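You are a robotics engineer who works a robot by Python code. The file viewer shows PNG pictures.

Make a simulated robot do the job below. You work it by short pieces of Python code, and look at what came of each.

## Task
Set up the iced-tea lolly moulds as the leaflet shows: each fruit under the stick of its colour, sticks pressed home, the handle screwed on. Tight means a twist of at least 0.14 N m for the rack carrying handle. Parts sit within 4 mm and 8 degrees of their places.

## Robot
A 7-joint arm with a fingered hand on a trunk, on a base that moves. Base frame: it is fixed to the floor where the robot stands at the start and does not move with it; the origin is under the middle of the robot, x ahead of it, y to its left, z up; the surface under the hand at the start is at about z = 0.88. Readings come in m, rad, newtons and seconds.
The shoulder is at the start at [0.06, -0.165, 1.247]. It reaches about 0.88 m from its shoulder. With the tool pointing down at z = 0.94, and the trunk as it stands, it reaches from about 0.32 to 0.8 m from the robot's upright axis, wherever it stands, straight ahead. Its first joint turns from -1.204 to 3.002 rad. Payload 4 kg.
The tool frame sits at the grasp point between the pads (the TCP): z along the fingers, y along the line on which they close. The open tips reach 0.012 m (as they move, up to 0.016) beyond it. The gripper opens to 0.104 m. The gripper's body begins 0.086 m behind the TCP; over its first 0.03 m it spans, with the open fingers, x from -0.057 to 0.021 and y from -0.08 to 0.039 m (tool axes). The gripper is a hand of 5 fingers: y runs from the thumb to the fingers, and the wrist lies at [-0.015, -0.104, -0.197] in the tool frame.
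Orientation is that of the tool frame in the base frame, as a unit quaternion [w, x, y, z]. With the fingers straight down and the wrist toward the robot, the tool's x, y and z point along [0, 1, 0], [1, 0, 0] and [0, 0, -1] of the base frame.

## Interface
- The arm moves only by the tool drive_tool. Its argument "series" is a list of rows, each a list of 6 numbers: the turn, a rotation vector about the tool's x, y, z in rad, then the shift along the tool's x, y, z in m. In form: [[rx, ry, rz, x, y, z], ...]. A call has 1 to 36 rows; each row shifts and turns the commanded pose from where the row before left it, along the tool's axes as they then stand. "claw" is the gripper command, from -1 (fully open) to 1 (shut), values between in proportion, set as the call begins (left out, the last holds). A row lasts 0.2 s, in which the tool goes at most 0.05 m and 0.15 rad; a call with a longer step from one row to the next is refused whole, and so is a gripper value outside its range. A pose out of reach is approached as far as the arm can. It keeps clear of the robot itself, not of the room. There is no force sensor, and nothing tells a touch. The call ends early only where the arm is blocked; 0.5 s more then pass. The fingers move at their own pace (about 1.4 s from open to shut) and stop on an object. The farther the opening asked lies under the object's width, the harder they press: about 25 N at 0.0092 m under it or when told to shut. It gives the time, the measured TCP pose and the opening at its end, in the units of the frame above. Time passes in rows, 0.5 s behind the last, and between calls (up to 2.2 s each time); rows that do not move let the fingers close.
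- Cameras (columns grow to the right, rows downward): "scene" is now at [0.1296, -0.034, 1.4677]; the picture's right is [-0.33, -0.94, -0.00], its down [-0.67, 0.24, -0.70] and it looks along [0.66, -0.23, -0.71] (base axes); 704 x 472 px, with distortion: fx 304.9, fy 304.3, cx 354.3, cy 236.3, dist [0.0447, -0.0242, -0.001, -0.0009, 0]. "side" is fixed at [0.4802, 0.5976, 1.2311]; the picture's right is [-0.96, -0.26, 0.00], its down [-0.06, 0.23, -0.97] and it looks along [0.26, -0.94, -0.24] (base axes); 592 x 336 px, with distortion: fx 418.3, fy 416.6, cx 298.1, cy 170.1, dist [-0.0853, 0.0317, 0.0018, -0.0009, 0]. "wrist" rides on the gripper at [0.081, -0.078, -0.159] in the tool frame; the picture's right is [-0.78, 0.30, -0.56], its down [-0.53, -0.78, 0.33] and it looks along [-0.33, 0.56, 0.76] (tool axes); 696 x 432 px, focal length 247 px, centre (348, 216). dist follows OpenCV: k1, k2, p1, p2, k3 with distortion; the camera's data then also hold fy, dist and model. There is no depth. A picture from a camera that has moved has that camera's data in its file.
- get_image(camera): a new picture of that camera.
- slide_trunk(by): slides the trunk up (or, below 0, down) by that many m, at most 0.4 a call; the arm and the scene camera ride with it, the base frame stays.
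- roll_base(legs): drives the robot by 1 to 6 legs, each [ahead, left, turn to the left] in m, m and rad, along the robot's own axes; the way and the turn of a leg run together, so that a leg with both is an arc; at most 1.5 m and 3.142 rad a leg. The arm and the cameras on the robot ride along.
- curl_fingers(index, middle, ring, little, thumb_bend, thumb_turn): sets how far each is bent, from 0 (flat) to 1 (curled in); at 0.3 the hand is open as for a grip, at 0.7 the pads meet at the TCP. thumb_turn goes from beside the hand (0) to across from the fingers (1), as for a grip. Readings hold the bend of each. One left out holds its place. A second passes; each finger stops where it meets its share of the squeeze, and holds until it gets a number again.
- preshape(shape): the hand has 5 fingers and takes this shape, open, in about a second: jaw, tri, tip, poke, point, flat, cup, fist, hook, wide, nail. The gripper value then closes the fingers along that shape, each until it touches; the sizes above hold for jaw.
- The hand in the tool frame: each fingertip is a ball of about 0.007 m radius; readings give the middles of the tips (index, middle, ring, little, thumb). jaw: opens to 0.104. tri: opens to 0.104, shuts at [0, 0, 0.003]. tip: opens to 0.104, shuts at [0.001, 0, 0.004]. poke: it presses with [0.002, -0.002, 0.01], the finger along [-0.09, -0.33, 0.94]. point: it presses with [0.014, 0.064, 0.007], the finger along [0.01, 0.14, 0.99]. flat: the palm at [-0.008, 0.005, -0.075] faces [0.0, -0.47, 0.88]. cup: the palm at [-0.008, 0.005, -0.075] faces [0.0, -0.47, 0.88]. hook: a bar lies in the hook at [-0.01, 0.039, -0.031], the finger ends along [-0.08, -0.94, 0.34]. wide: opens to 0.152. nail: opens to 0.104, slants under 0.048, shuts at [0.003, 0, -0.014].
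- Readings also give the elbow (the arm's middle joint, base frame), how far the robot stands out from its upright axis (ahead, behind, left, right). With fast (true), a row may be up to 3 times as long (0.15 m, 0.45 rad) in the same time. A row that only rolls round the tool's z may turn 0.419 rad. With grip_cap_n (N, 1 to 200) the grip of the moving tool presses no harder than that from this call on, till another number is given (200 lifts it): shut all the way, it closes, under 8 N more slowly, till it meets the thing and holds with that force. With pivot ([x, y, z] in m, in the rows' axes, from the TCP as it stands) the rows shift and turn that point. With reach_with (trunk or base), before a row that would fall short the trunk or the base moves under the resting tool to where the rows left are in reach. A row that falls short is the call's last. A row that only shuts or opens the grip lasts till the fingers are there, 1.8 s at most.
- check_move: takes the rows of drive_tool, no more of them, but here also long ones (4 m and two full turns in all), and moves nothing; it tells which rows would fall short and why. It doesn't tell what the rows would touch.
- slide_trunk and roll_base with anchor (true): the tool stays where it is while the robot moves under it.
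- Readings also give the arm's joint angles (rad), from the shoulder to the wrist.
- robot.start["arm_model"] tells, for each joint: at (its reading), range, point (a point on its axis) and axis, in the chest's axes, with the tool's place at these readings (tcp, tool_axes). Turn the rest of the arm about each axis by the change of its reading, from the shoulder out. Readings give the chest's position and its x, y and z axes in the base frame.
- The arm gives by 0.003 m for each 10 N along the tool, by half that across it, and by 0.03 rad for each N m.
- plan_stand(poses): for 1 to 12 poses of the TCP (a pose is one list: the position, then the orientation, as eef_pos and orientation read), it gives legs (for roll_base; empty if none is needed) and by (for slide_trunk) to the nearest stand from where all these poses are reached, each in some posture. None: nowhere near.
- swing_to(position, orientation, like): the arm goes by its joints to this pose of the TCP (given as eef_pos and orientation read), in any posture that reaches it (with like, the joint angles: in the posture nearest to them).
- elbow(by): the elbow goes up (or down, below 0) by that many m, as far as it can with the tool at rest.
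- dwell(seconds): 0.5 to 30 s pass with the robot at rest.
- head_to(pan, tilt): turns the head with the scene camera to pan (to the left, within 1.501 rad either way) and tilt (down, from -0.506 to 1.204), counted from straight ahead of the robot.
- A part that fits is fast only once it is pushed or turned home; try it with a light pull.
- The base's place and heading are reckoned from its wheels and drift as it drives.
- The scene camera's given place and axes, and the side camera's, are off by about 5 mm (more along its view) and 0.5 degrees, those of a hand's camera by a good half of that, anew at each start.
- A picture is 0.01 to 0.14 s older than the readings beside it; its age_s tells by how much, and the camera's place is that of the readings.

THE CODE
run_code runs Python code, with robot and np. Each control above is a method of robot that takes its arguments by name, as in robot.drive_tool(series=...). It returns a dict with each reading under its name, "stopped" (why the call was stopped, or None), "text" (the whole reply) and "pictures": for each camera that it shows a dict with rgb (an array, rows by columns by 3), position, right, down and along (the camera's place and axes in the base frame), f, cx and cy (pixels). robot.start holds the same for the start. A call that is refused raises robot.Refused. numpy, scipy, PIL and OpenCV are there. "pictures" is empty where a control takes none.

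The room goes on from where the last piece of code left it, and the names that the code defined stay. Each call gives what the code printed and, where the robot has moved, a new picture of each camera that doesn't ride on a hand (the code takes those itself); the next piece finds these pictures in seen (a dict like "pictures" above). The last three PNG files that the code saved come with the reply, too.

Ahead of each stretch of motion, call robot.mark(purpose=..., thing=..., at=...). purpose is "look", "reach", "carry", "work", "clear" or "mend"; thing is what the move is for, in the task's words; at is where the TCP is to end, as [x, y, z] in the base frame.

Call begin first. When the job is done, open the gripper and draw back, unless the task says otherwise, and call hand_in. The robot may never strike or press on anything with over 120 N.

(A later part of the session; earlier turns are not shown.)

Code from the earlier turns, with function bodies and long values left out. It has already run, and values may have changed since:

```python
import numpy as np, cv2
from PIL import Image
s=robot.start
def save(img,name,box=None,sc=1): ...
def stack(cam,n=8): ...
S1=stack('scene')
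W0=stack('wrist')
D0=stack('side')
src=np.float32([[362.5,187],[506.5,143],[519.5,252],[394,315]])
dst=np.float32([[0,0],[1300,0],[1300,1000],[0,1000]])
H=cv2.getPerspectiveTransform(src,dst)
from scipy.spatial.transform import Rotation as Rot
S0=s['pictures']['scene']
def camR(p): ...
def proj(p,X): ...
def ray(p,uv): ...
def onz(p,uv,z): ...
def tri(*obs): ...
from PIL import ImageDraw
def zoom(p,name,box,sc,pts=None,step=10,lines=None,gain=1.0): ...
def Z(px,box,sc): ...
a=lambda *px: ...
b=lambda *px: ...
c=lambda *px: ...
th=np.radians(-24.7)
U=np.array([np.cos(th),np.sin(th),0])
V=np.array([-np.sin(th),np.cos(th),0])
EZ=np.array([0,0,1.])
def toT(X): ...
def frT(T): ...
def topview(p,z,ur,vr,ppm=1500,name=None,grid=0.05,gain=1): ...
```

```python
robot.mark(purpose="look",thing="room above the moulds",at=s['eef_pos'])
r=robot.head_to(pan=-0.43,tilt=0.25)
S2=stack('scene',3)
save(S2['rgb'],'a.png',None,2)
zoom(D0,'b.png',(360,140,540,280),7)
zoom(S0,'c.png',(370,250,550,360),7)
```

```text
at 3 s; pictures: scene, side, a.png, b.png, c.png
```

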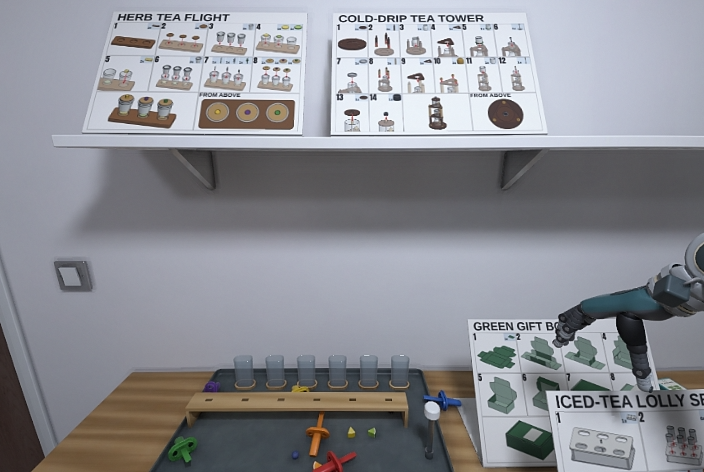

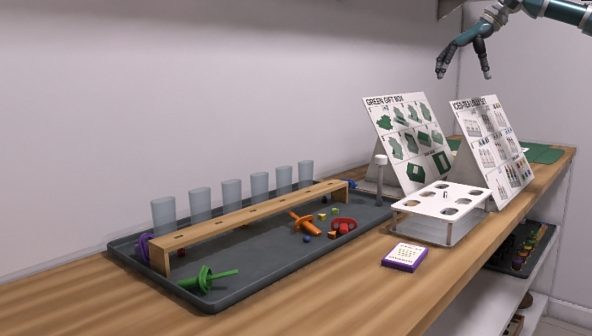

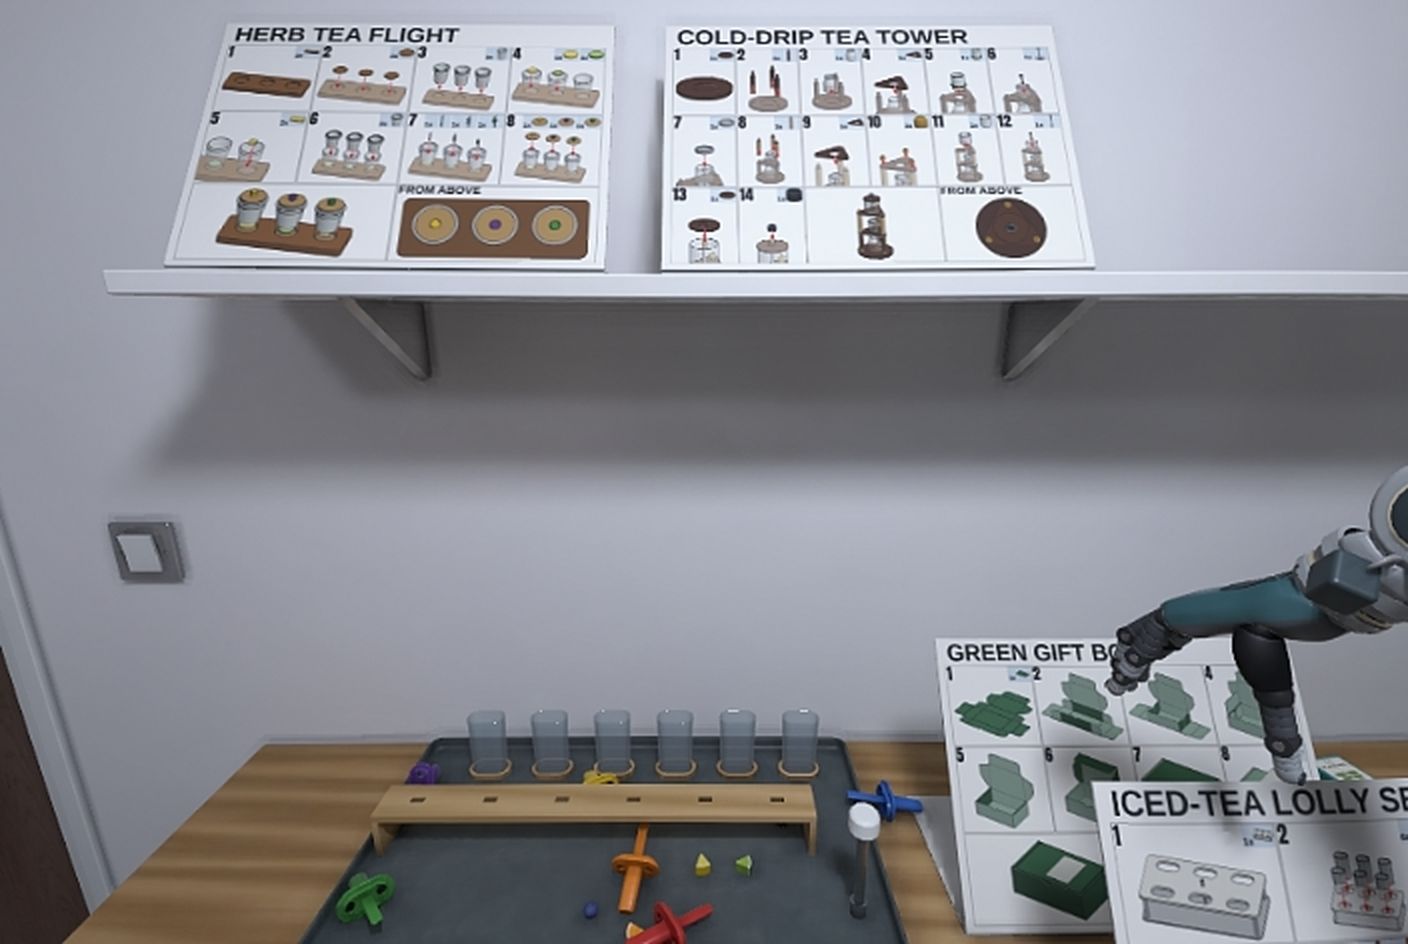

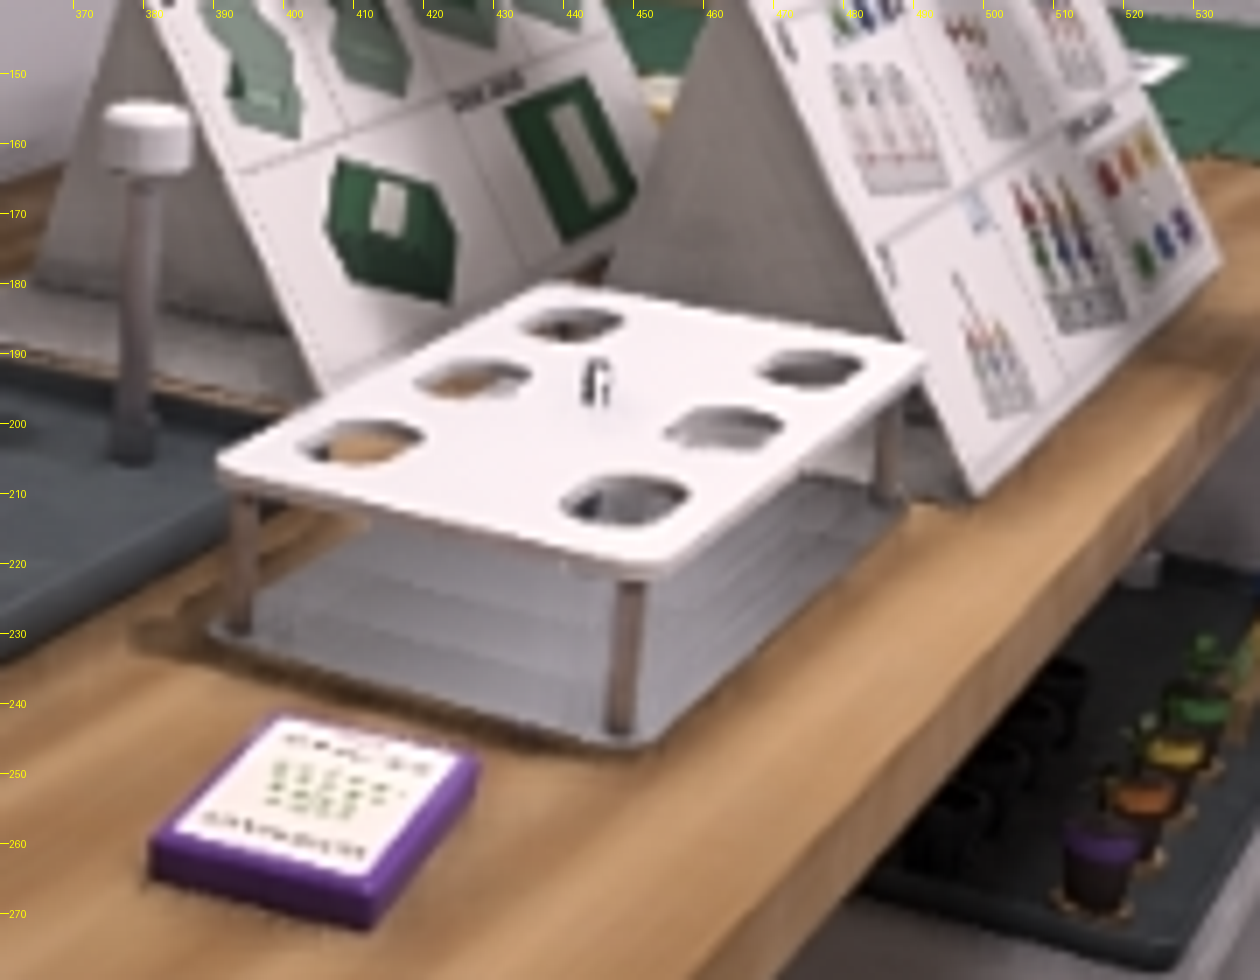

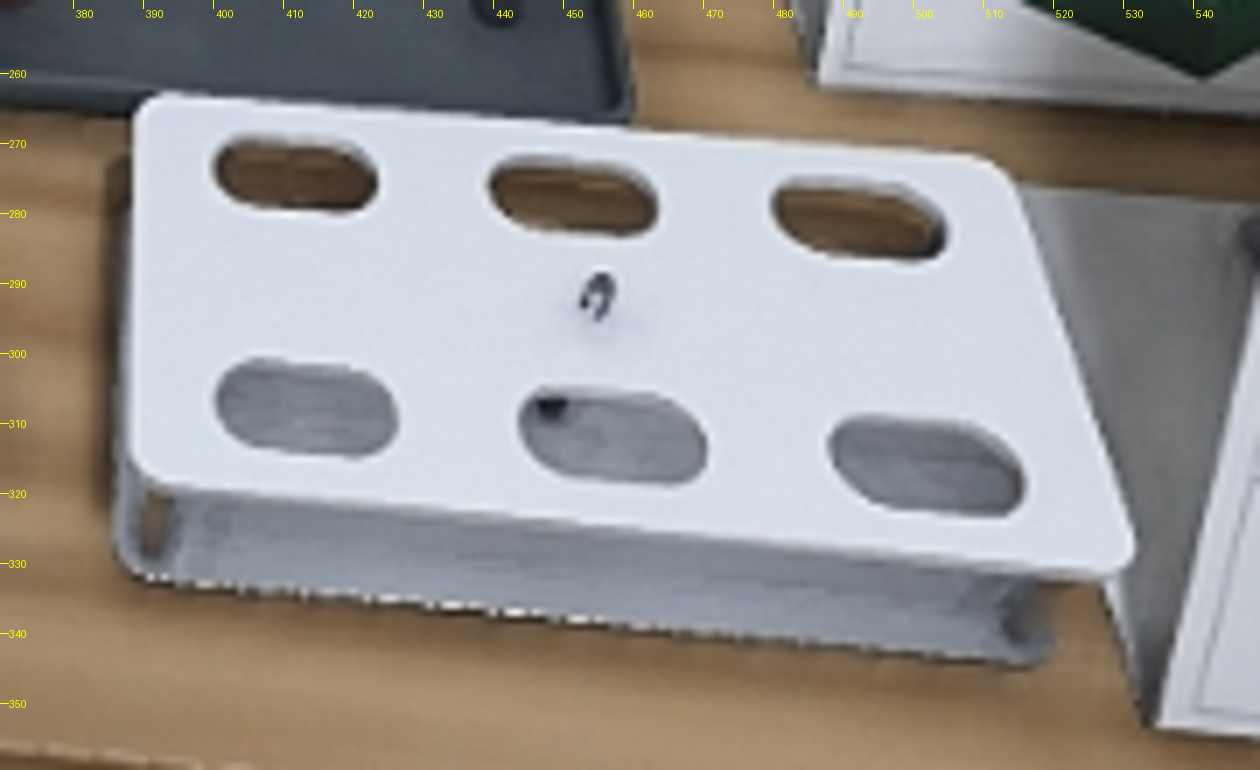

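```python
AM=s['arm_model']
q_at=np.array(AM['at']);JP=np.array(AM['point']);JA=np.array(AM['axis']);JA/=np.linalg.norm(JA,axis=1,keepdims=True);JR=np.array(AM['range'])
TA=np.array(AM['tool_axes']); print(TA)
def q2R(q): return Rot.from_quat([q[1],q[2],q[3],q[0]]).as_matrix()
def R2q(R): x=Rot.from_matrix(R).as_quat(); return [float(x[3]),float(x[0]),float(x[1]),float(x[2])]
def rv(v): return Rot.from_rotvec(np.asarray(v,float)).as_matrix()
def fk(q,full=False):
    R=np.eye(3);t=np.zeros(3);pts=[];axs=[]
    for i in range(7):
        pts.append(R@JP[i]+t);axs.append(R@JA[i])
        Ri=rv(JA[i]*(q[i]-q_at[i])); t=t+R@(JP[i]-Ri@JP[i]); R=R@Ri
    P=R@np.array(AM['tcp'])+t; Rt=R@Rot.from_matrix(TA.T).as_matrix()
    return (P,Rt,np.array(pts),np.array(axs)) if full else (P,Rt)
P,Rt=fk(s['joint angles']);C=np.array(s['chest axes']).T
print(C@P+s['chest position'],s['eef_pos'],'\n',C@Rt,'\n',q2R(s['orientation']))
P,Rt,pts,axs=fk(q_at,True); print((pts-P)@Rt,(axs@Rt))
print(np.linalg.norm(pts[3]-pts[1]),np.linalg.norm(pts[5]-pts[3]))
for z in (0.1,0.2,0.3):
    print(z,onz(W0,np.array([(0,575),(50,587),(85,605),(97,630),(90,660),(60,705),(0,765)])/2,z)[:,:2].round(3).tolist())
for n,o in dict(L_TL=((S0,(572,202.5)),(S1,(362.5,187)),(D0,(450.5,100.5)),(W0,(276,213))),L_BL=((S0,(535.5,354)),(S1,(394,315)),(D0,(497.5,210)),(W0,(128,327))),
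  G_TL=((S0,(508.5,135.5)),(S1,(298.5,147)),(D0,(362,97)),(W0,(372,120))),G_BL=((S0,(486.5,262)),(S1,(331,259)),(W0,(249,220.5)))).items():
    X,e=tri(*o);print(n,toT(X),e)
```

```text
[[ 0.0002  1.     -0.0082]
 [ 1.     -0.0002  0.0004]
 [ 0.0004 -0.0082 -1.    ]]
[ 0.3531 -0.5707  1.2108] [0.3535, -0.5755, 1.2081] 
 [[ 0.0009  1.     -0.0013]
 [ 1.     -0.0009 -0.0035]
 [-0.0035 -0.0013 -1.    ]] 
 [[ 0.0014  1.      0.0014]
 [ 1.     -0.0014  0.0014]
 [ 0.0014  0.0014 -1.    ]]
[[ 0.4752 -0.2928 -0.0365]
 [ 0.4052 -0.2928 -0.0363]
 [ 0.3105 -0.3276 -0.0513]
 [ 0.084  -0.3909 -0.0925]
 [ 0.0395 -0.3035 -0.1281]
 [-0.0149 -0.1044 -0.1972]
 [-0.015  -0.0713 -0.1533]] [[-1.      0.0002  0.0037]
 [ 0.0033 -0.4015  0.9159]
 [-0.9284 -0.3415 -0.1464]
 [ 0.2425 -0.2582 -0.9352]
 [-0.2505  0.9146 -0.3175]
 [-0.965  -0.2095  0.1579]
 [-0.      0.6019  0.7986]]
0.34051309813280317 0.3206242816756086
0.1 [[0.206, -0.026], [0.213, -0.085], [0.206, -0.138], [0.18, -0.176], [0.141, -0.199], [0.078, -0.211], [-0.003, -0.207]]
0.2 [[0.212, -0.063], [0.218, -0.117], [0.211, -0.166], [0.188, -0.201], [0.152, -0.222], [0.094, -0.234], [0.019, -0.23]]
0.3 [[0.217, -0.1], [0.223, -0.15], [0.217, -0.194], [0.195, -0.226], [0.162, -0.245], [0.109, -0.256], [0.041, -0.253]]
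L_TL [ 0.5688 -0.3026  1.1449] [[4.9, -3.4], [1.5, -0.3], [-1.8, 2.4], [-6.9, -3.0]]
L_BL [ 0.4224 -0.3011  0.8883] [[3.2, -1.9], [1.1, 0.7], [0.1, 1.6], [-1.8, -3.5]]
G_TL [ 0.7981 -0.2573  1.1447] [[3.6, -2.9], [0.5, 0.2], [-0.7, 1.9], [-2.8, -2.4]]
G_BL [ 0.6577 -0.2591  0.8744] [[1.2, -0.8], [0.6, 1.8], [0.6, -1.7]]
at 3 s; pictures: none, as the robot has not moved
```

```python
D=frT([0.118,0.265,0])[:2]-np.array([0.0034,-0.0013]); dth=th
leg=(rv([0,0,-dth/2])[:2,:2]@D)/np.sinc(dth/2/np.pi)
print(leg)
robot.mark(purpose="reach",thing="moulds",at=frT([0.468,-0.309,1.208]).tolist())
r=robot.roll_base(legs=[[float(leg[0]),float(leg[1]),float(dth)]])
print(r['text'])
print(toT(r['robot x, y, heading']),toT(r['eef_pos']))
r=robot.head_to(pan=-0.35,tilt=0.85)
cur=r
S3=stack('scene',4);W1=stack('wrist',1)
save(S3['rgb'],'a.png',None,2);save(W1['rgb'],'b.png',None,2)
```

```text
[0.1697 0.236 ]
time_s: 4.6
eef_pos: [0.2985, -0.477, 1.21]
orientation: [-0.001, 0.841, 0.541, 0.0]
width: 0.1035
shape: jaw
bend: [0.3, 0.3, 0.3, 0.3, 0.3, 0.97]
fingertips: [[0.0061, 0.0578, 0.0033], [-0.0111, 0.0587, 0.0042], [-0.0276, 0.0586, 0.0006], [-0.0432, 0.0572, -0.0194], [0.0004, -0.0587, 0.0021]]
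joint angles: [1.159, 1.951, -0.857, 1.593, 1.909, -1.271, -0.276]
elbow: [-0.0219, -0.2341, 1.3058]
trunk travel left (down, up): [-0.742, 0.168]
robot x, y, heading: [0.2132, 0.1935, -0.427]
stands out: [0.431, 0.24, 0.24, 0.638]
chest position: [0.2147, 0.1915, 1.2458]
chest axes: [[0.9099, -0.4147, -0.0021], [0.4147, 0.9099, 0.0017], [0.0012, -0.0025, 1.0]]
head pan, tilt: [-0.429, 0.25]
[ 0.1128  0.2649 -0.427 ] [ 0.4705 -0.3086  1.21  ]
at 6 s; pictures: scene, side, a.png, b.png
```

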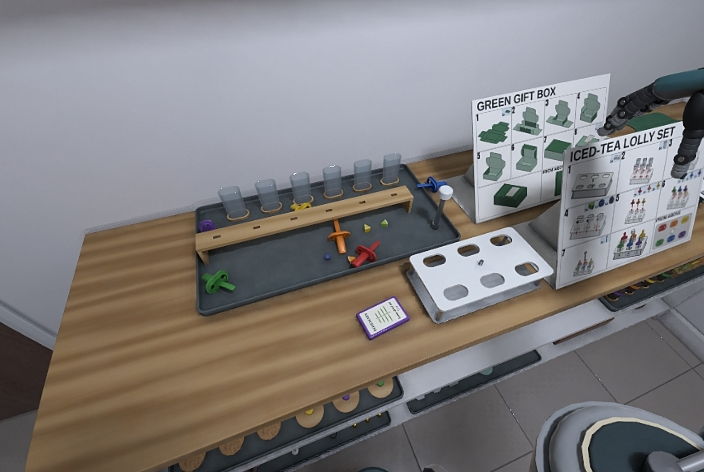

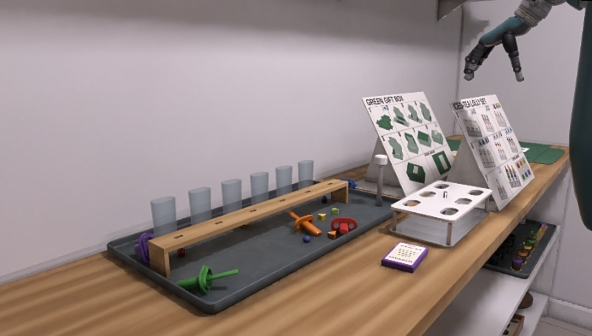

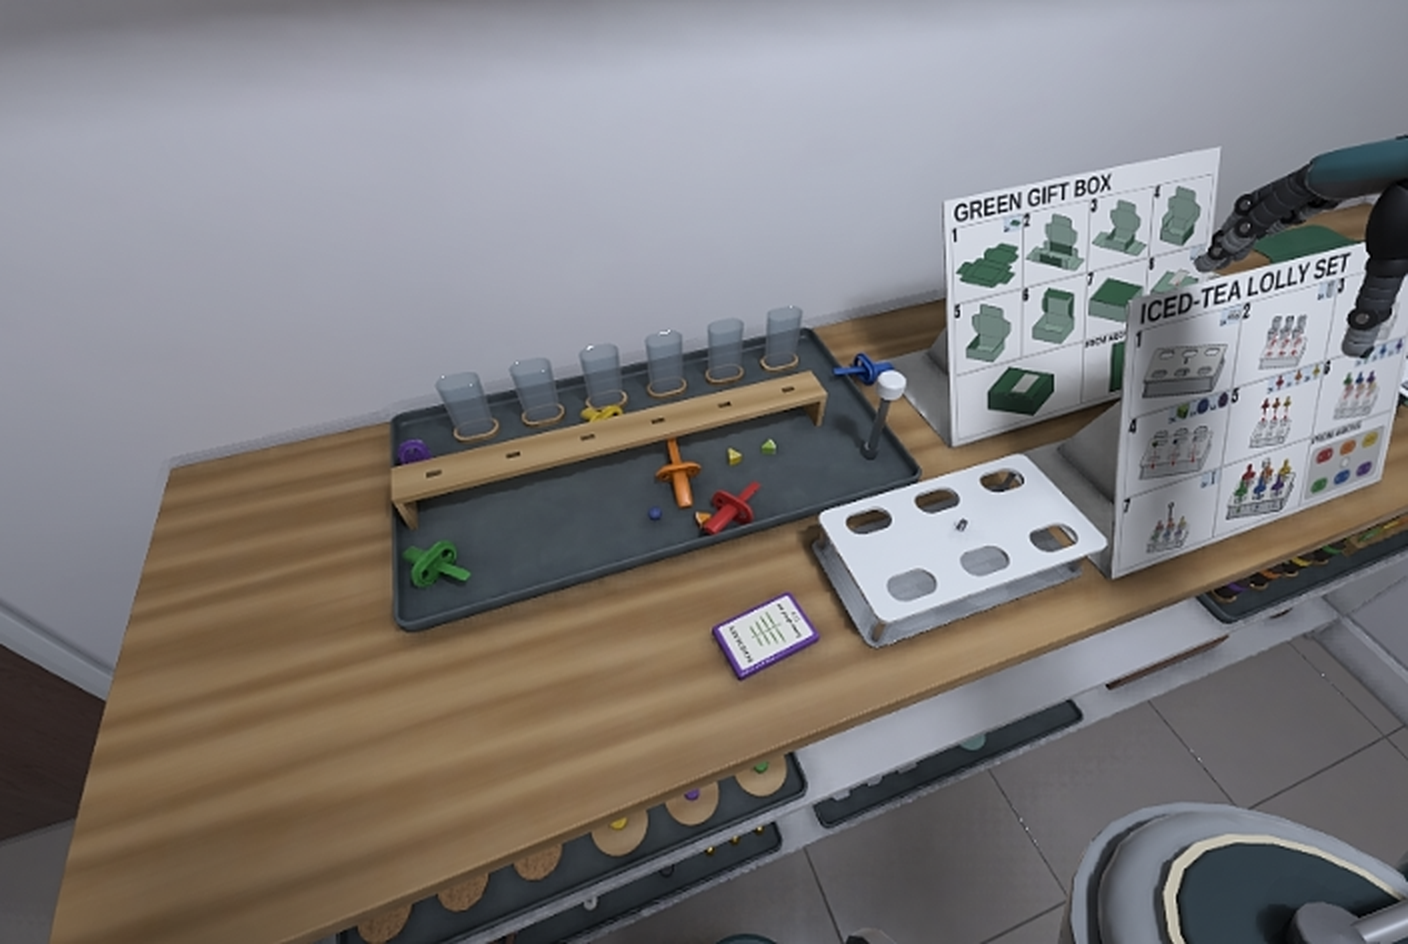

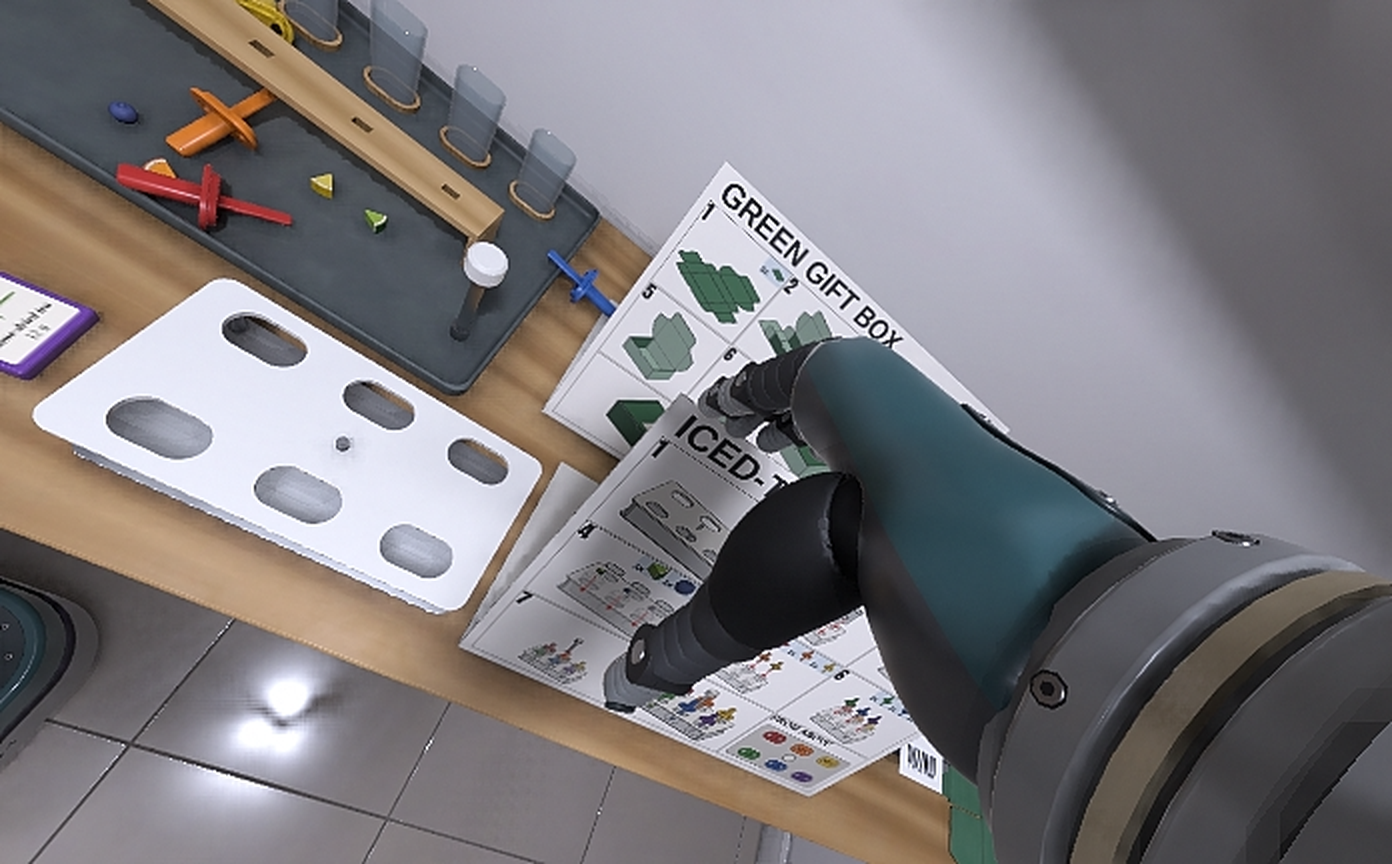

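```python
from scipy.spatial.transform import Slerp
from scipy.interpolate import PchipInterpolator
BT=np.array([U,V,EZ]).T   # table->base
def poseT(r=None):
    r=r or cur
    return toT(np.array(r['eef_pos'])),BT.T@q2R(r['orientation'])
R0=np.array([[0,1,0],[1,0,0],[0,0,-1.]]).T   # fingers down, y=+u
dg=np.radians
def RT(yaw=0,left=0,fwd=0):
    # left: wrist leans to the left; fwd: fingers point forward (wrist toward robot); then yaw about vertical
    return rv([0,0,dg(yaw)])@rv([-dg(left),0,0])@rv([0,-dg(fwd),0])@R0
def path(wps,start=None,v=0.045,w=0.13,ease=True,vend=None):
    P0,Ra=start or poseT()
    Ps=[P0];Rs=[Ra];T=[0]
    for wp in wps:
        P=np.array(wp[0],float);R=wp[1] if len(wp)>1 and wp[1] is not None else Rs[-1]
        vv=wp[2] if len(wp)>2 else v
        d=max(np.linalg.norm(P-Ps[-1])/vv,Rot.from_matrix(Rs[-1].T@R).magnitude()/w,1e-3)
        Ps.append(P);Rs.append(R);T.append(T[-1]+d)
    T=np.array(T);Ps=np.array(Ps)
    f=PchipInterpolator(T,Ps) if len(T)>2 else (lambda t:Ps[0]+np.outer(np.atleast_1d(t)/T[-1],Ps[1]-Ps[0]))
    sl=Slerp(T,Rot.from_matrix(np.array(Rs)))
    n=max(1,int(np.ceil(T[-1])))
    while True:
        if ease and n>=3:
            wt=np.ones(n+1);wt[0]=wt[-1]=0.5; ts=np.cumsum(wt)/wt.sum()*T[-1]
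        else: ts=np.arange(1,n+1)/n*T[-1]
        ts=np.clip(ts,0,T[-1]);Q=f(ts);RR=sl(ts).as_matrix()
        rows=[];p,R=P0,Ra
        for q,Rn in zip(Q,RR):
            rows.append(np.r_[Rot.from_matrix(R.T@Rn).as_rotvec(),R.T@(q-p)]);p,R=q,Rn
        rows=np.array(rows)
        if np.linalg.norm(rows[:,3:],axis=1).max()<0.0495 and np.linalg.norm(rows[:,:3],axis=1).max()<0.148: return rows,Q,RR
        n+=1
def brief(r):
    P,R=poseT(r);print('t',r['time_s'],'P',P,'w',r['width'],'stop',r['stopped'],'q',r['joint angles'],'elb',toT(r['elbow']).round(3))
def go(wps,purpose=None,thing=None,claw=None,cap=None,hold=0,**kw):
    global cur
    rows,Q,RR=path(wps,**kw)
    if purpose: robot.mark(purpose=purpose,thing=thing,at=frT(Q[-1]).tolist())
    rows=rows.tolist()+[[0]*6]*hold
    for i in range(0,len(rows),36):
        a={}
        if claw is not None and i==0: a['claw']=float(claw)
        if cap is not None: a['grip_cap_n']=cap
        cur=robot.drive_tool(series=rows[i:i+36],**a)
        if cur['stopped']: break
    P,R=poseT();brief(cur);print('  err mm',((P-Q[-1])*1000).round(1),'deg',np.degrees(Rot.from_matrix(R@RR[-1].T).as_rotvec()).round(2),'rows',len(rows))
    return cur
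def chk(wps,**kw):
    rows,Q,RR=path(wps,**kw)
    if len(rows)>36:
        rows,_,_=path(wps,**kw); P0,Ra=kw.get('start') or poseT(); k=int(np.ceil(len(Q)/35)); idx=list(range(k-1,len(Q)-1,k))+[len(Q)-1]
        rows=[];p,R=P0,Ra
        for i in idx: rows.append(np.r_[Rot.from_matrix(R.T@RR[i]).as_rotvec(),R.T@(Q[i]-p)]);p,R=Q[i],RR[i]
        rows=np.array(rows)
    print(robot.check_move(series=rows.tolist())['text'])
IM={}
def snap(name,cam='wrist',n=1):
    p=stack(cam,n) if n>1 else dict(robot.get_image(camera=cam)['pictures'][cam])
    p['cam']=cam;p['r']={k:v for k,v in cur.items() if k not in('pictures','text')};IM[name]=p;return p
for nm,p,cam in (('S0',S0,'scene'),('S1',S1,'scene'),('S2',S2,'scene'),('S3',S3,'scene'),('W0',W0,'wrist'),('W1',W1,'wrist'),('D0',D0,'side')):
    p['cam']=cam;IM[nm]=p
W1['r']=cur;S3['r']=cur;W0['r']=s
print(RT(0,20,0),RT(0,0,20))
chk([([0.52,-0.2,1.19],RT(0,5)),([0.62,-0.11,1.10],RT(0,20)),([0.885,-0.114,1.02],RT(0,20)),([0.885,-0.114,0.96],)])
chk([([0.52,-0.2,1.19],RT(0,5)),([0.62,-0.11,1.10],RT(0,0)),([0.885,0.328,1.06],RT(0,-15)),([0.885,0.328,0.96],)])
robot.mark(purpose="reach",thing="mould",at=frT([0.885,-0.114,0.962]).tolist())
cur=robot.preshape(shape='tri');print(cur['text'])
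go([([0.52,-0.2,1.19],RT(0,5)),([0.62,-0.11,1.10],RT(0,20))],claw=-0.1)
print(cur['fingertips'],cur['bend'])
W2=snap('W2');save(W2['rgb'],'a.png',None,2)
D2=snap('D2','side',3);zoom(D2,'b.png',(300,0,560,200),5)
```

```text
[[ 0.      1.      0.    ]
 [ 0.9397  0.     -0.342 ]
 [-0.342   0.     -0.9397]] [[ 0.      0.9397  0.342 ]
 [ 1.      0.      0.    ]
 [ 0.      0.342  -0.9397]]
every row is in reach
fingertips at the last pose, as now bent (base frame): [[0.811, -0.493, 0.955], [0.805, -0.508, 0.96], [0.799, -0.521, 0.97], [0.794, -0.528, 0.993], [0.703, -0.449, 0.959]]
every row is in reach
fingertips at the last pose, as now bent (base frame): [[0.996, -0.09, 0.958], [0.991, -0.105, 0.953], [0.983, -0.121, 0.953], [0.973, -0.138, 0.967], [0.888, -0.046, 0.958]]
time_s: 6.9
eef_pos: [0.2957, -0.4762, 1.2092]
orientation: [0.0, 0.841, 0.541, 0.001]
width: 0.1019
shape: tri
bend: [0.31, 0.3, 0.93, 0.93, 0.3, 0.97]
fingertips: [[0.0092, 0.0584, 0.0039], [-0.0089, 0.0592, 0.0037], [-0.0248, -0.0079, -0.0518], [-0.037, -0.0093, -0.0578], [0.0004, -0.0587, 0.0021]]
joint angles: [1.157, 1.953, -0.85, 1.602, 1.906, -1.271, -0.265]
elbow: [-0.0222, -0.23, 1.3044]
trunk travel left (down, up): [-0.742, 0.168]
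robot x, y, heading: [0.2135, 0.1935, -0.427]
stands out: [0.429, 0.24, 0.24, 0.639]
chest position: [0.2113, 0.1879, 1.2471]
chest axes: [[0.91, -0.4147, -0.0004], [0.4147, 0.91, 0.0045], [-0.0015, -0.0043, 1.0]]
head pan, tilt: [-0.349, 0.85]
t 9.6 P [ 0.62   -0.1104  1.0996] w 0.0561 stop None q [0.918, 1.323, -0.681, 2.056, 0.922, -1.497, 0.476] elb [ 0.26  -0.226  1.2  ]
  err mm [-0.  -0.4 -0.4] deg [ 0.03  0.18 -0.21] rows 8
[[0.009, 0.0362, 0.0039], [-0.009, 0.0358, 0.0046], [-0.0247, -0.0066, -0.0563], [-0.0375, -0.0082, -0.0624], [-0.0001, -0.0362, 0.0028]] [0.48, 0.48, 0.95, 0.96, 0.48, 1.0]
at 10 s; pictures: scene, side, a.png, b.png
```

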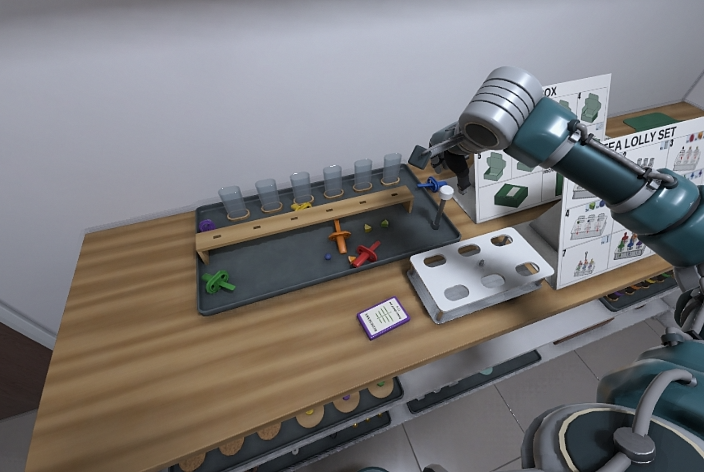

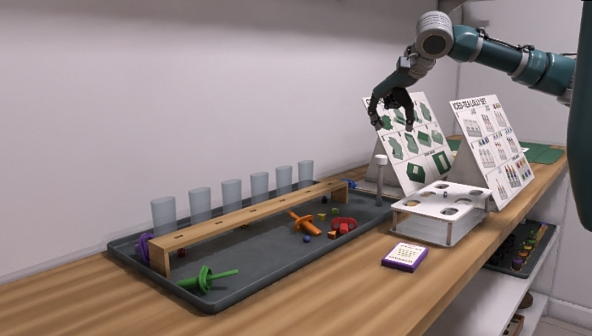

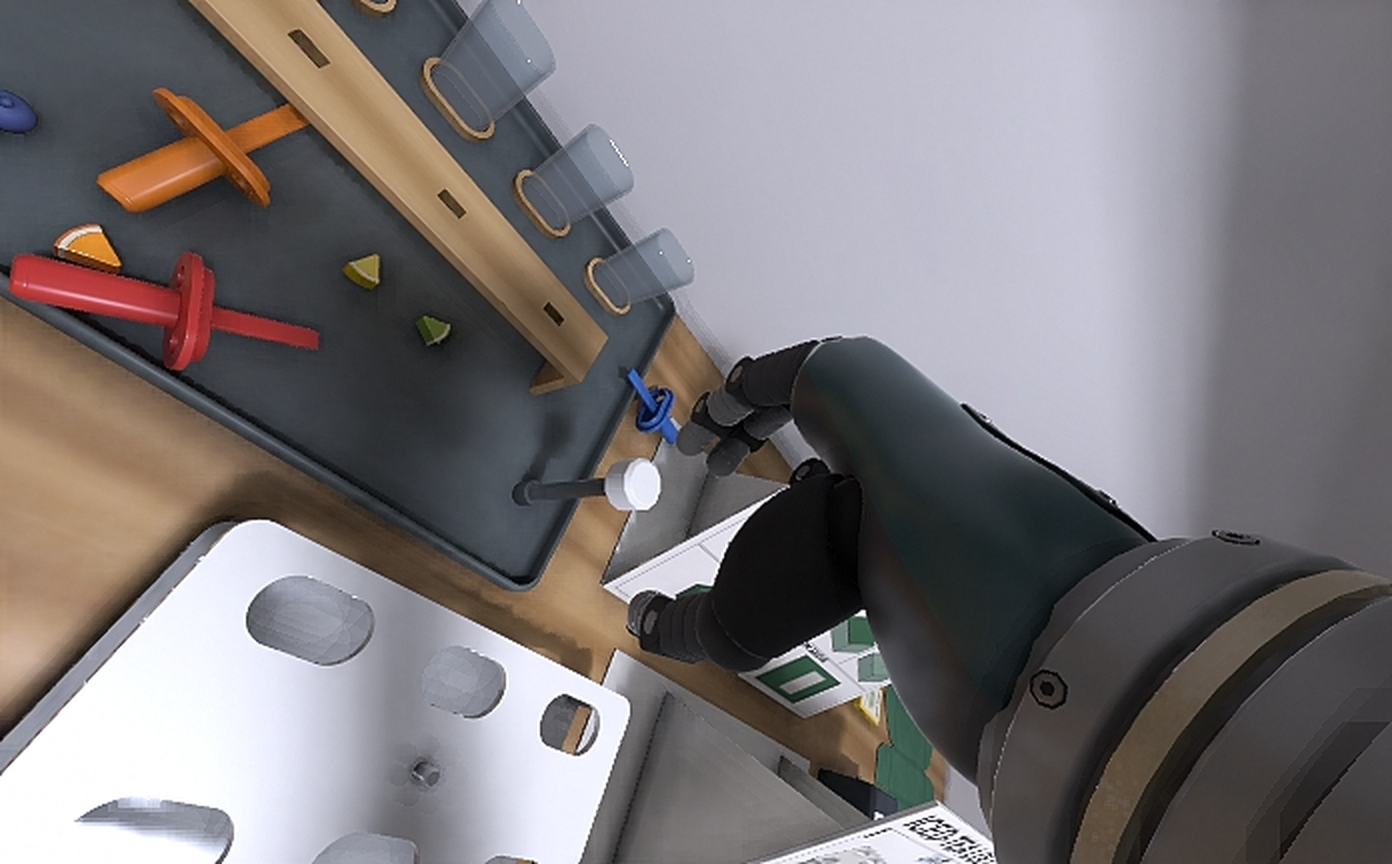

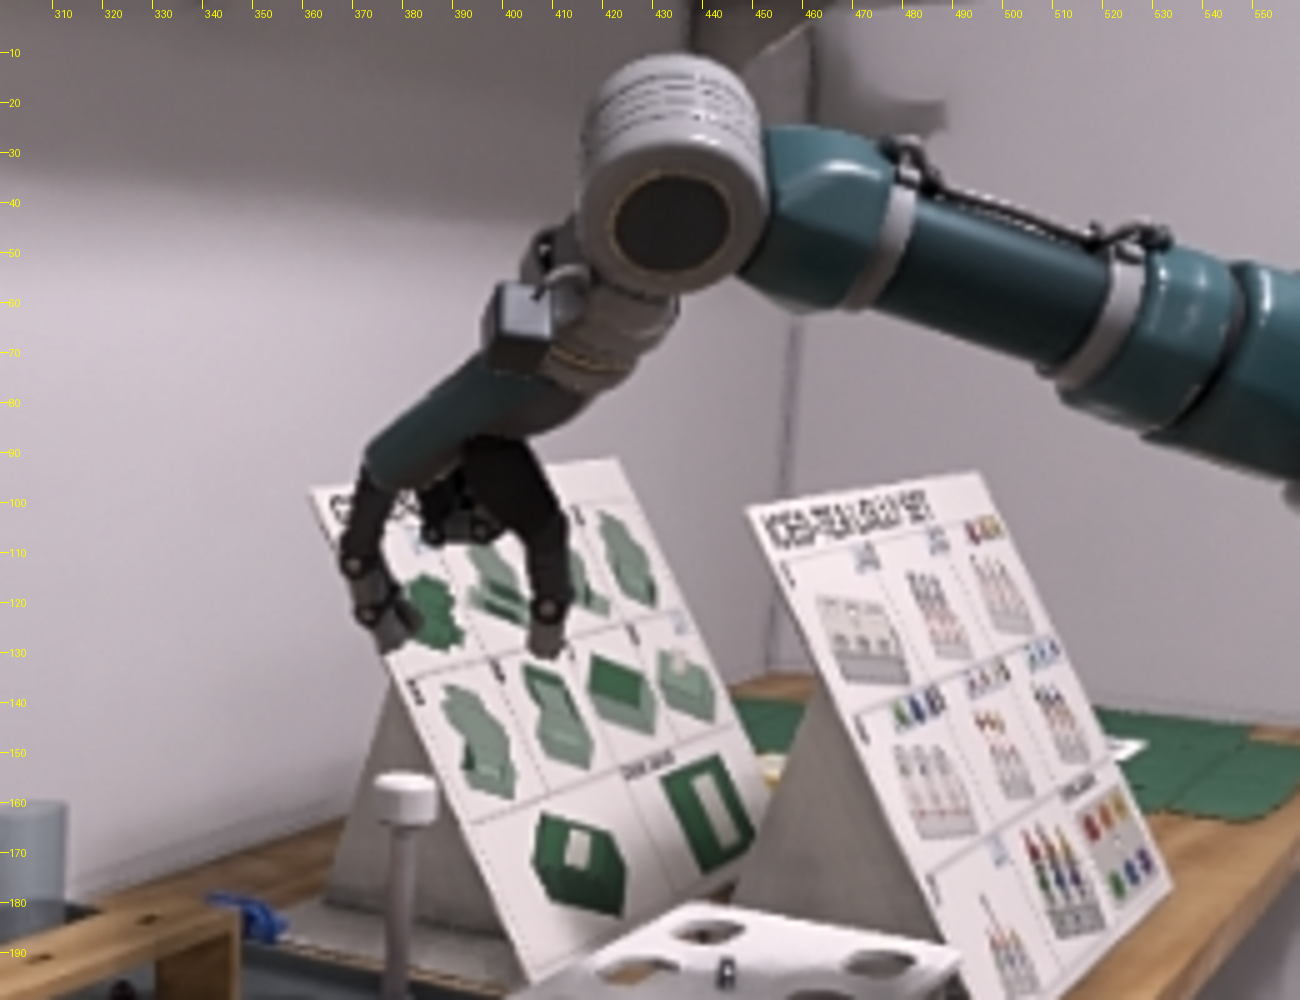

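```python
go([([0.72,-0.105,1.085],RT(0,20)),([0.85,-0.11,1.03],RT(0,20))],'reach','mould',claw=0.1)
print(cur['fingertips'],cur['bend'])
W3=snap('W3');save(W3['rgb'],'a.png',None,2)
D3=snap('D3','side',3);zoom(D3,'b.png',(220,30,440,220),5)
S4=snap('S4','scene',3)
```

```text
t 11.5 P [ 0.8507 -0.1091  1.0305] w 0.0465 stop None q [1.194, 0.688, -0.869, 1.065, 0.651, -1.22, 0.122] elb [ 0.431 -0.103  1.157]
  err mm [0.7 0.9 0.5] deg [-0.   -0.    0.24] rows 7
[[0.0088, 0.0314, 0.004], [-0.0089, 0.0298, 0.0044], [-0.025, -0.0076, -0.0554], [-0.0375, -0.0082, -0.0624], [0.0002, -0.0315, 0.0034]] [0.52, 0.52, 0.95, 0.96, 0.52, 1.0]
at 11 s; pictures: scene, side, a.png, b.png
```

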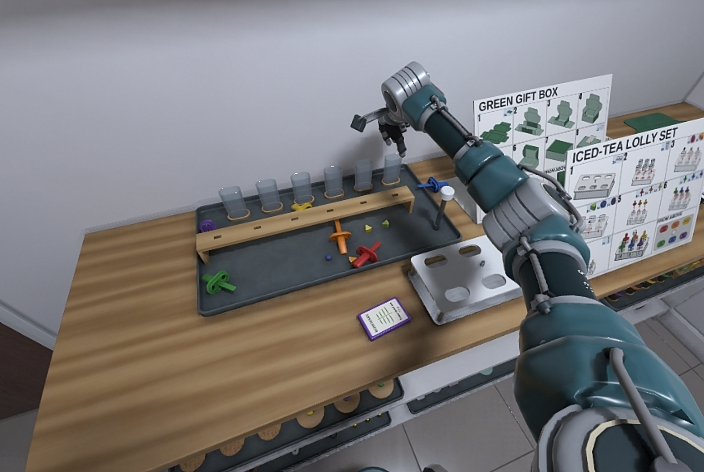

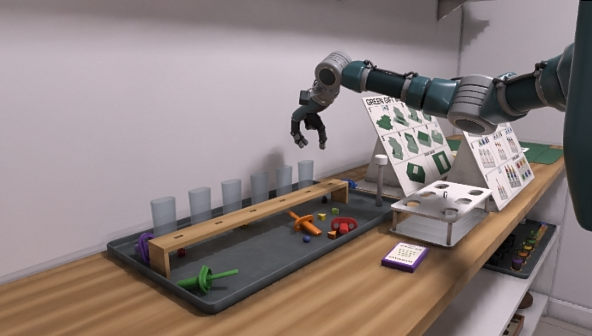

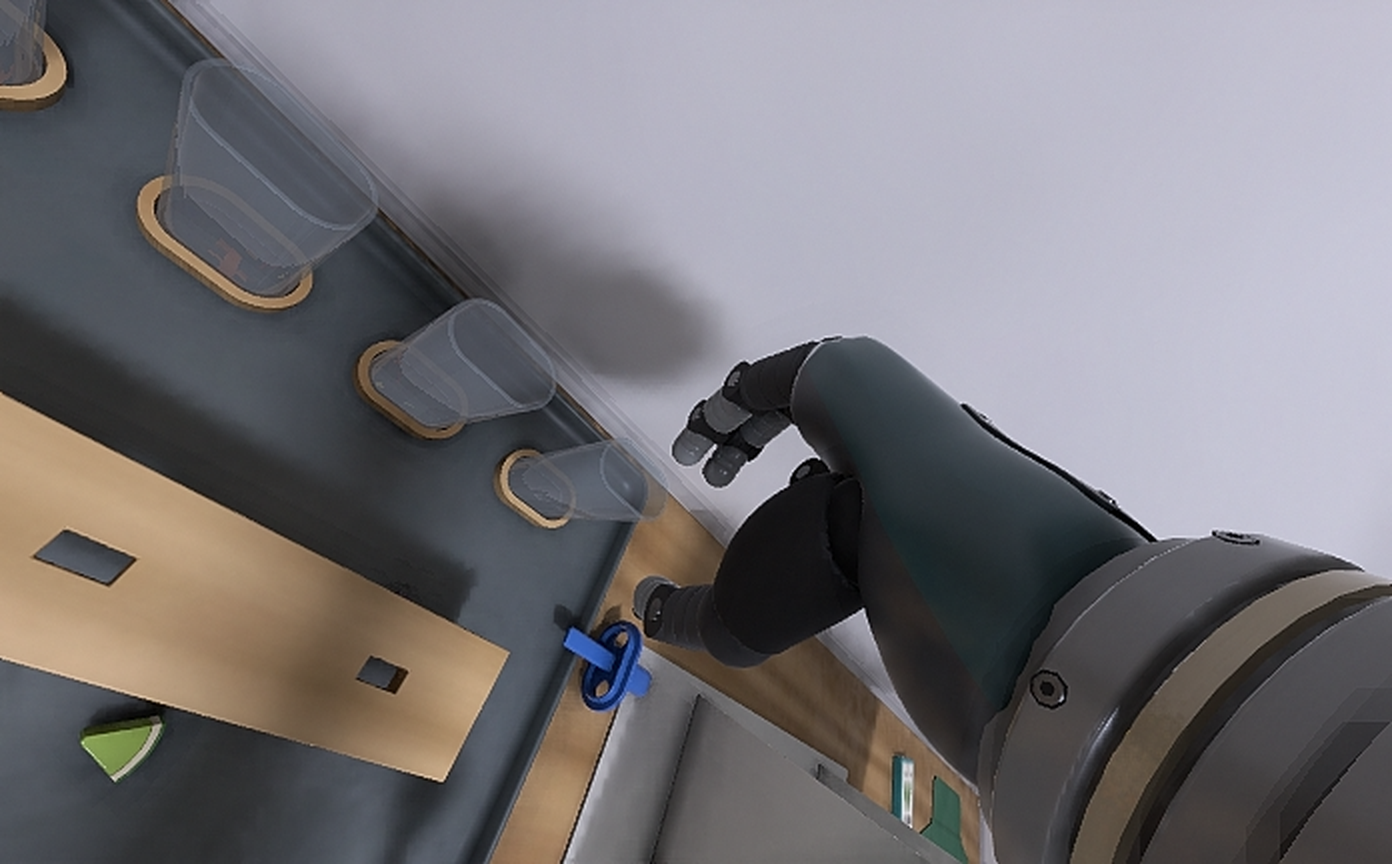

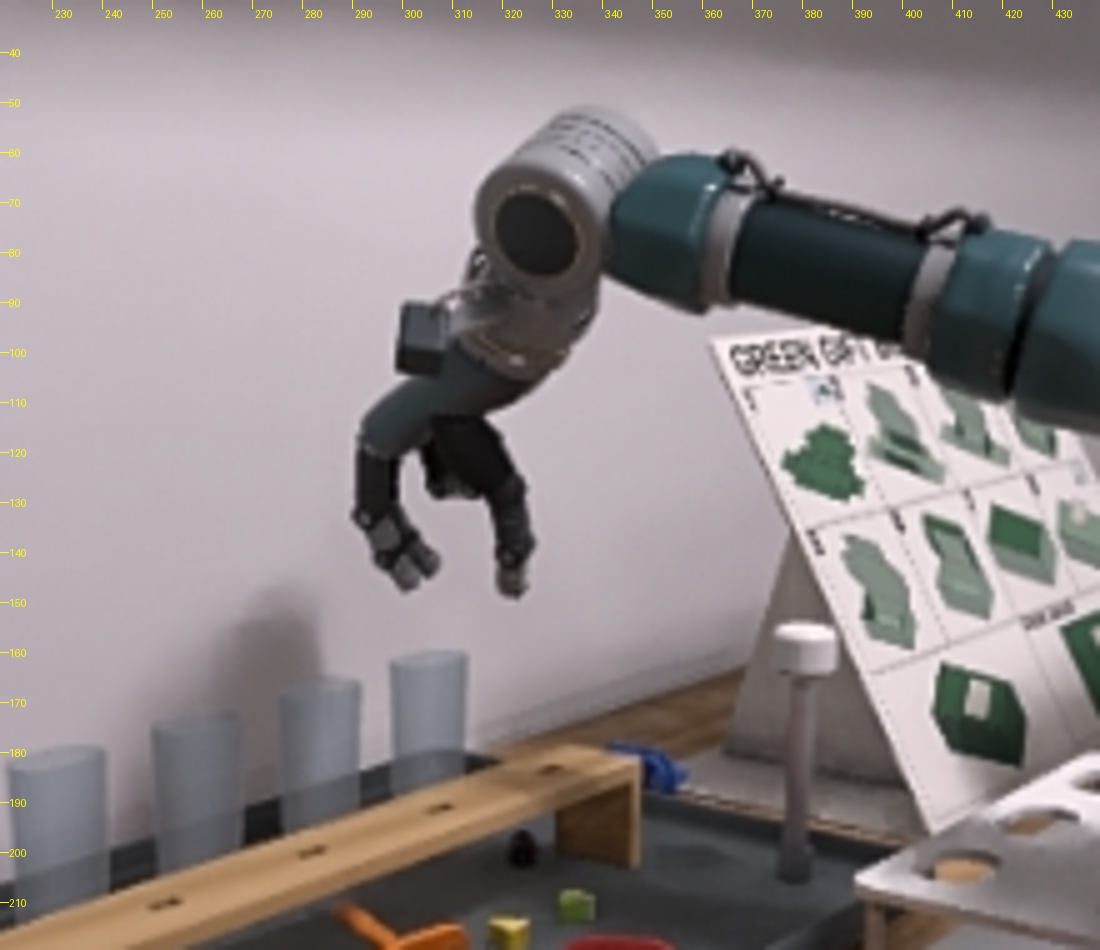

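```python
def tipsW(r):
    return np.array(r['eef_pos'])+np.array(r['fingertips'])@q2R(r['orientation']).T
def ballcirc(p,X,rad):
    d=X-p['position'];d/=np.linalg.norm(d);e1=np.cross(d,[0,0,1.]);e1/=np.linalg.norm(e1);e2=np.cross(d,e1)
    t=np.linspace(0,2*np.pi,40)[:,None];return X+rad*(np.cos(t)*e1+np.sin(t)*e2)
def tile(ims,name,cols=2):
    w=max(i.width for i in ims);h=max(i.height for i in ims);rows=(len(ims)+cols-1)//cols
    o=Image.new('RGB',(w*cols,h*rows))
    for k,i in enumerate(ims): o.paste(i,(k%cols*w,k//cols*h))
    o.save(name)
def tipsim(p,box,sc,gain=1.6): return zoom(p,None,box,sc,lines=[ballcirc(p,X,0.007) for X in tipsW(p['r'])[[0,1,4]]],gain=gain)
tile([tipsim(W3,(305,195,385,325),8),tipsim(W2,(305,195,385,325),8)],'a.png')
tile([tipsim(D3,(280,120,340,160),11),tipsim(D2,(360,100,420,140),11),tipsim(S4,(370,125,430,165),11),tipsim(S3,(580,110,700,190),5.5)],'b.png')
def slotc(p,uv,z=0.945,half=(0.011,0.016),show=None):
    c=toT(onz(p,uv,z))
    for it in range(2):
        ppm=4000
        im=np.array(topview(p,z,(c[0]-half[0],c[0]+half[0]),(c[1]-half[1],c[1]+half[1]),ppm,grid=0)).astype(float)
        g=im[...,0];bg=np.median(np.r_[g[:6].ravel(),g[-6:].ravel()]);lo=np.percentile(g,8)
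        m=(g<(bg*0.55+lo*0.45)).astype(np.uint8)
        n,l,st,ce=cv2.connectedComponentsWithStats(m);k=1+np.argmax(st[1:,4]);
        ys,xs=np.nonzero(l==k); hull=cv2.convexHull(np.c_[xs,ys].astype(np.int32));M=cv2.moments(hull)
        x,y=M['m10']/M['m00'],M['m01']/M['m00']
        c=np.array([c[0]+half[0]-y/ppm,c[1]+half[1]-x/ppm,z])
    return proj(p,frT(c))[0],st[k,2:4]/ppm
OB={}
slot0={1:[0.8507,0.0154,0.947],2:[0.8131,-0.0631,0.947],3:[0.7759,-0.1414,0.947],4:[0.7437,-0.2271,0.945],5:[0.7064,-0.306,0.945],6:[0.6692,-0.3848,0.945]}
man={'S0':{i+1:Z(x,(200,140),4) for i,x in enumerate([(208,230),(333,239),(459,247),(587,256),(716,265),(846,274)])},
'D0':{i+1:Z(x,(100,140),4.5) for i,x in enumerate([(353,435),(534,373),(688,319),(820,272),(935,233),(1035,197)])},
'S3':{i+1:Z(x,(0,0),2) for i,x in enumerate([(433,474),(512,455),(587,437),(658,420),(724,404),(787,390)])},
'W0':{i+4:Z(x,(80,0),5) for i,x in enumerate([(591,176),(723,361),(852,544)])},
'W1':{i+4:Z(x,(0,0),2) for i,x in enumerate([(262,48),(362,125),(451,191)])},
'W2':{i+4:Z(x,(0,0),2) for i,x in enumerate([(309,48),(452,203),(553,313)])},
'W3':{i+5:Z(x,(0,0),2) for i,x in enumerate([(85,557),(381,674)])}}
for k,d in man.items():
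    for i,uv in d.items():
        q,sz=slotc(IM[k],uv);print(k,i,(q-uv).round(2),sz);OB.setdefault('slot%d'%i,{})[k]=q
```

```text
S0 1 [ 0.31 -0.14] [0.017  0.0088]
S0 2 [ 0.14 -0.01] [0.017 0.01 ]
S0 3 [0.32 0.07] [0.0175 0.01  ]
S0 4 [0.1 0.1] [0.0173 0.01  ]
S0 5 [0.02 0.21] [0.0175 0.0095]
S0 6 [0.29 0.28] [0.017  0.0103]
D0 1 [0.29 0.06] [0.0182 0.0095]
D0 2 [ 0.19 -0.15] [0.018  0.0107]
D0 3 [ 0.2  -0.22] [0.0198 0.0118]
D0 4 [ 0.23 -0.05] [0.0227 0.0123]
D0 5 [ 0.19 -0.  ] [0.022  0.0125]
D0 6 [0.23 0.19] [0.022  0.0123]
S3 1 [ 0.28 -0.1 ] [0.0165 0.009 ]
S3 2 [0.68 0.  ] [0.0163 0.0085]
S3 3 [0.36 0.12] [0.0173 0.0088]
S3 4 [0.01 0.39] [0.0173 0.0092]
S3 5 [0.44 0.46] [0.0173 0.0095]
S3 6 [ 0.49 -0.16] [0.0173 0.0095]
W0 4 [ 0.16 -0.13] [0.018  0.0092]
W0 5 [0.15 0.19] [0.017 0.009]
W0 6 [0.09 0.02] [0.0173 0.0088]
W1 4 [-0.16  0.37] [0.017 0.009]
W1 5 [ 0.06 -0.05] [0.0168 0.0092]
W1 6 [-0.19  0.39] [0.0168 0.0088]
W2 4 [0.16 0.32] [0.0165 0.009 ]
W2 5 [0.04 0.57] [0.0168 0.0088]
W2 6 [0.44 0.69] [0.0165 0.0088]
W3 5 [1.29 0.65] [0.0163 0.0088]
W3 6 [0.82 0.47] [0.0163 0.0088]
at 11 s; pictures: a.png, b.png
```

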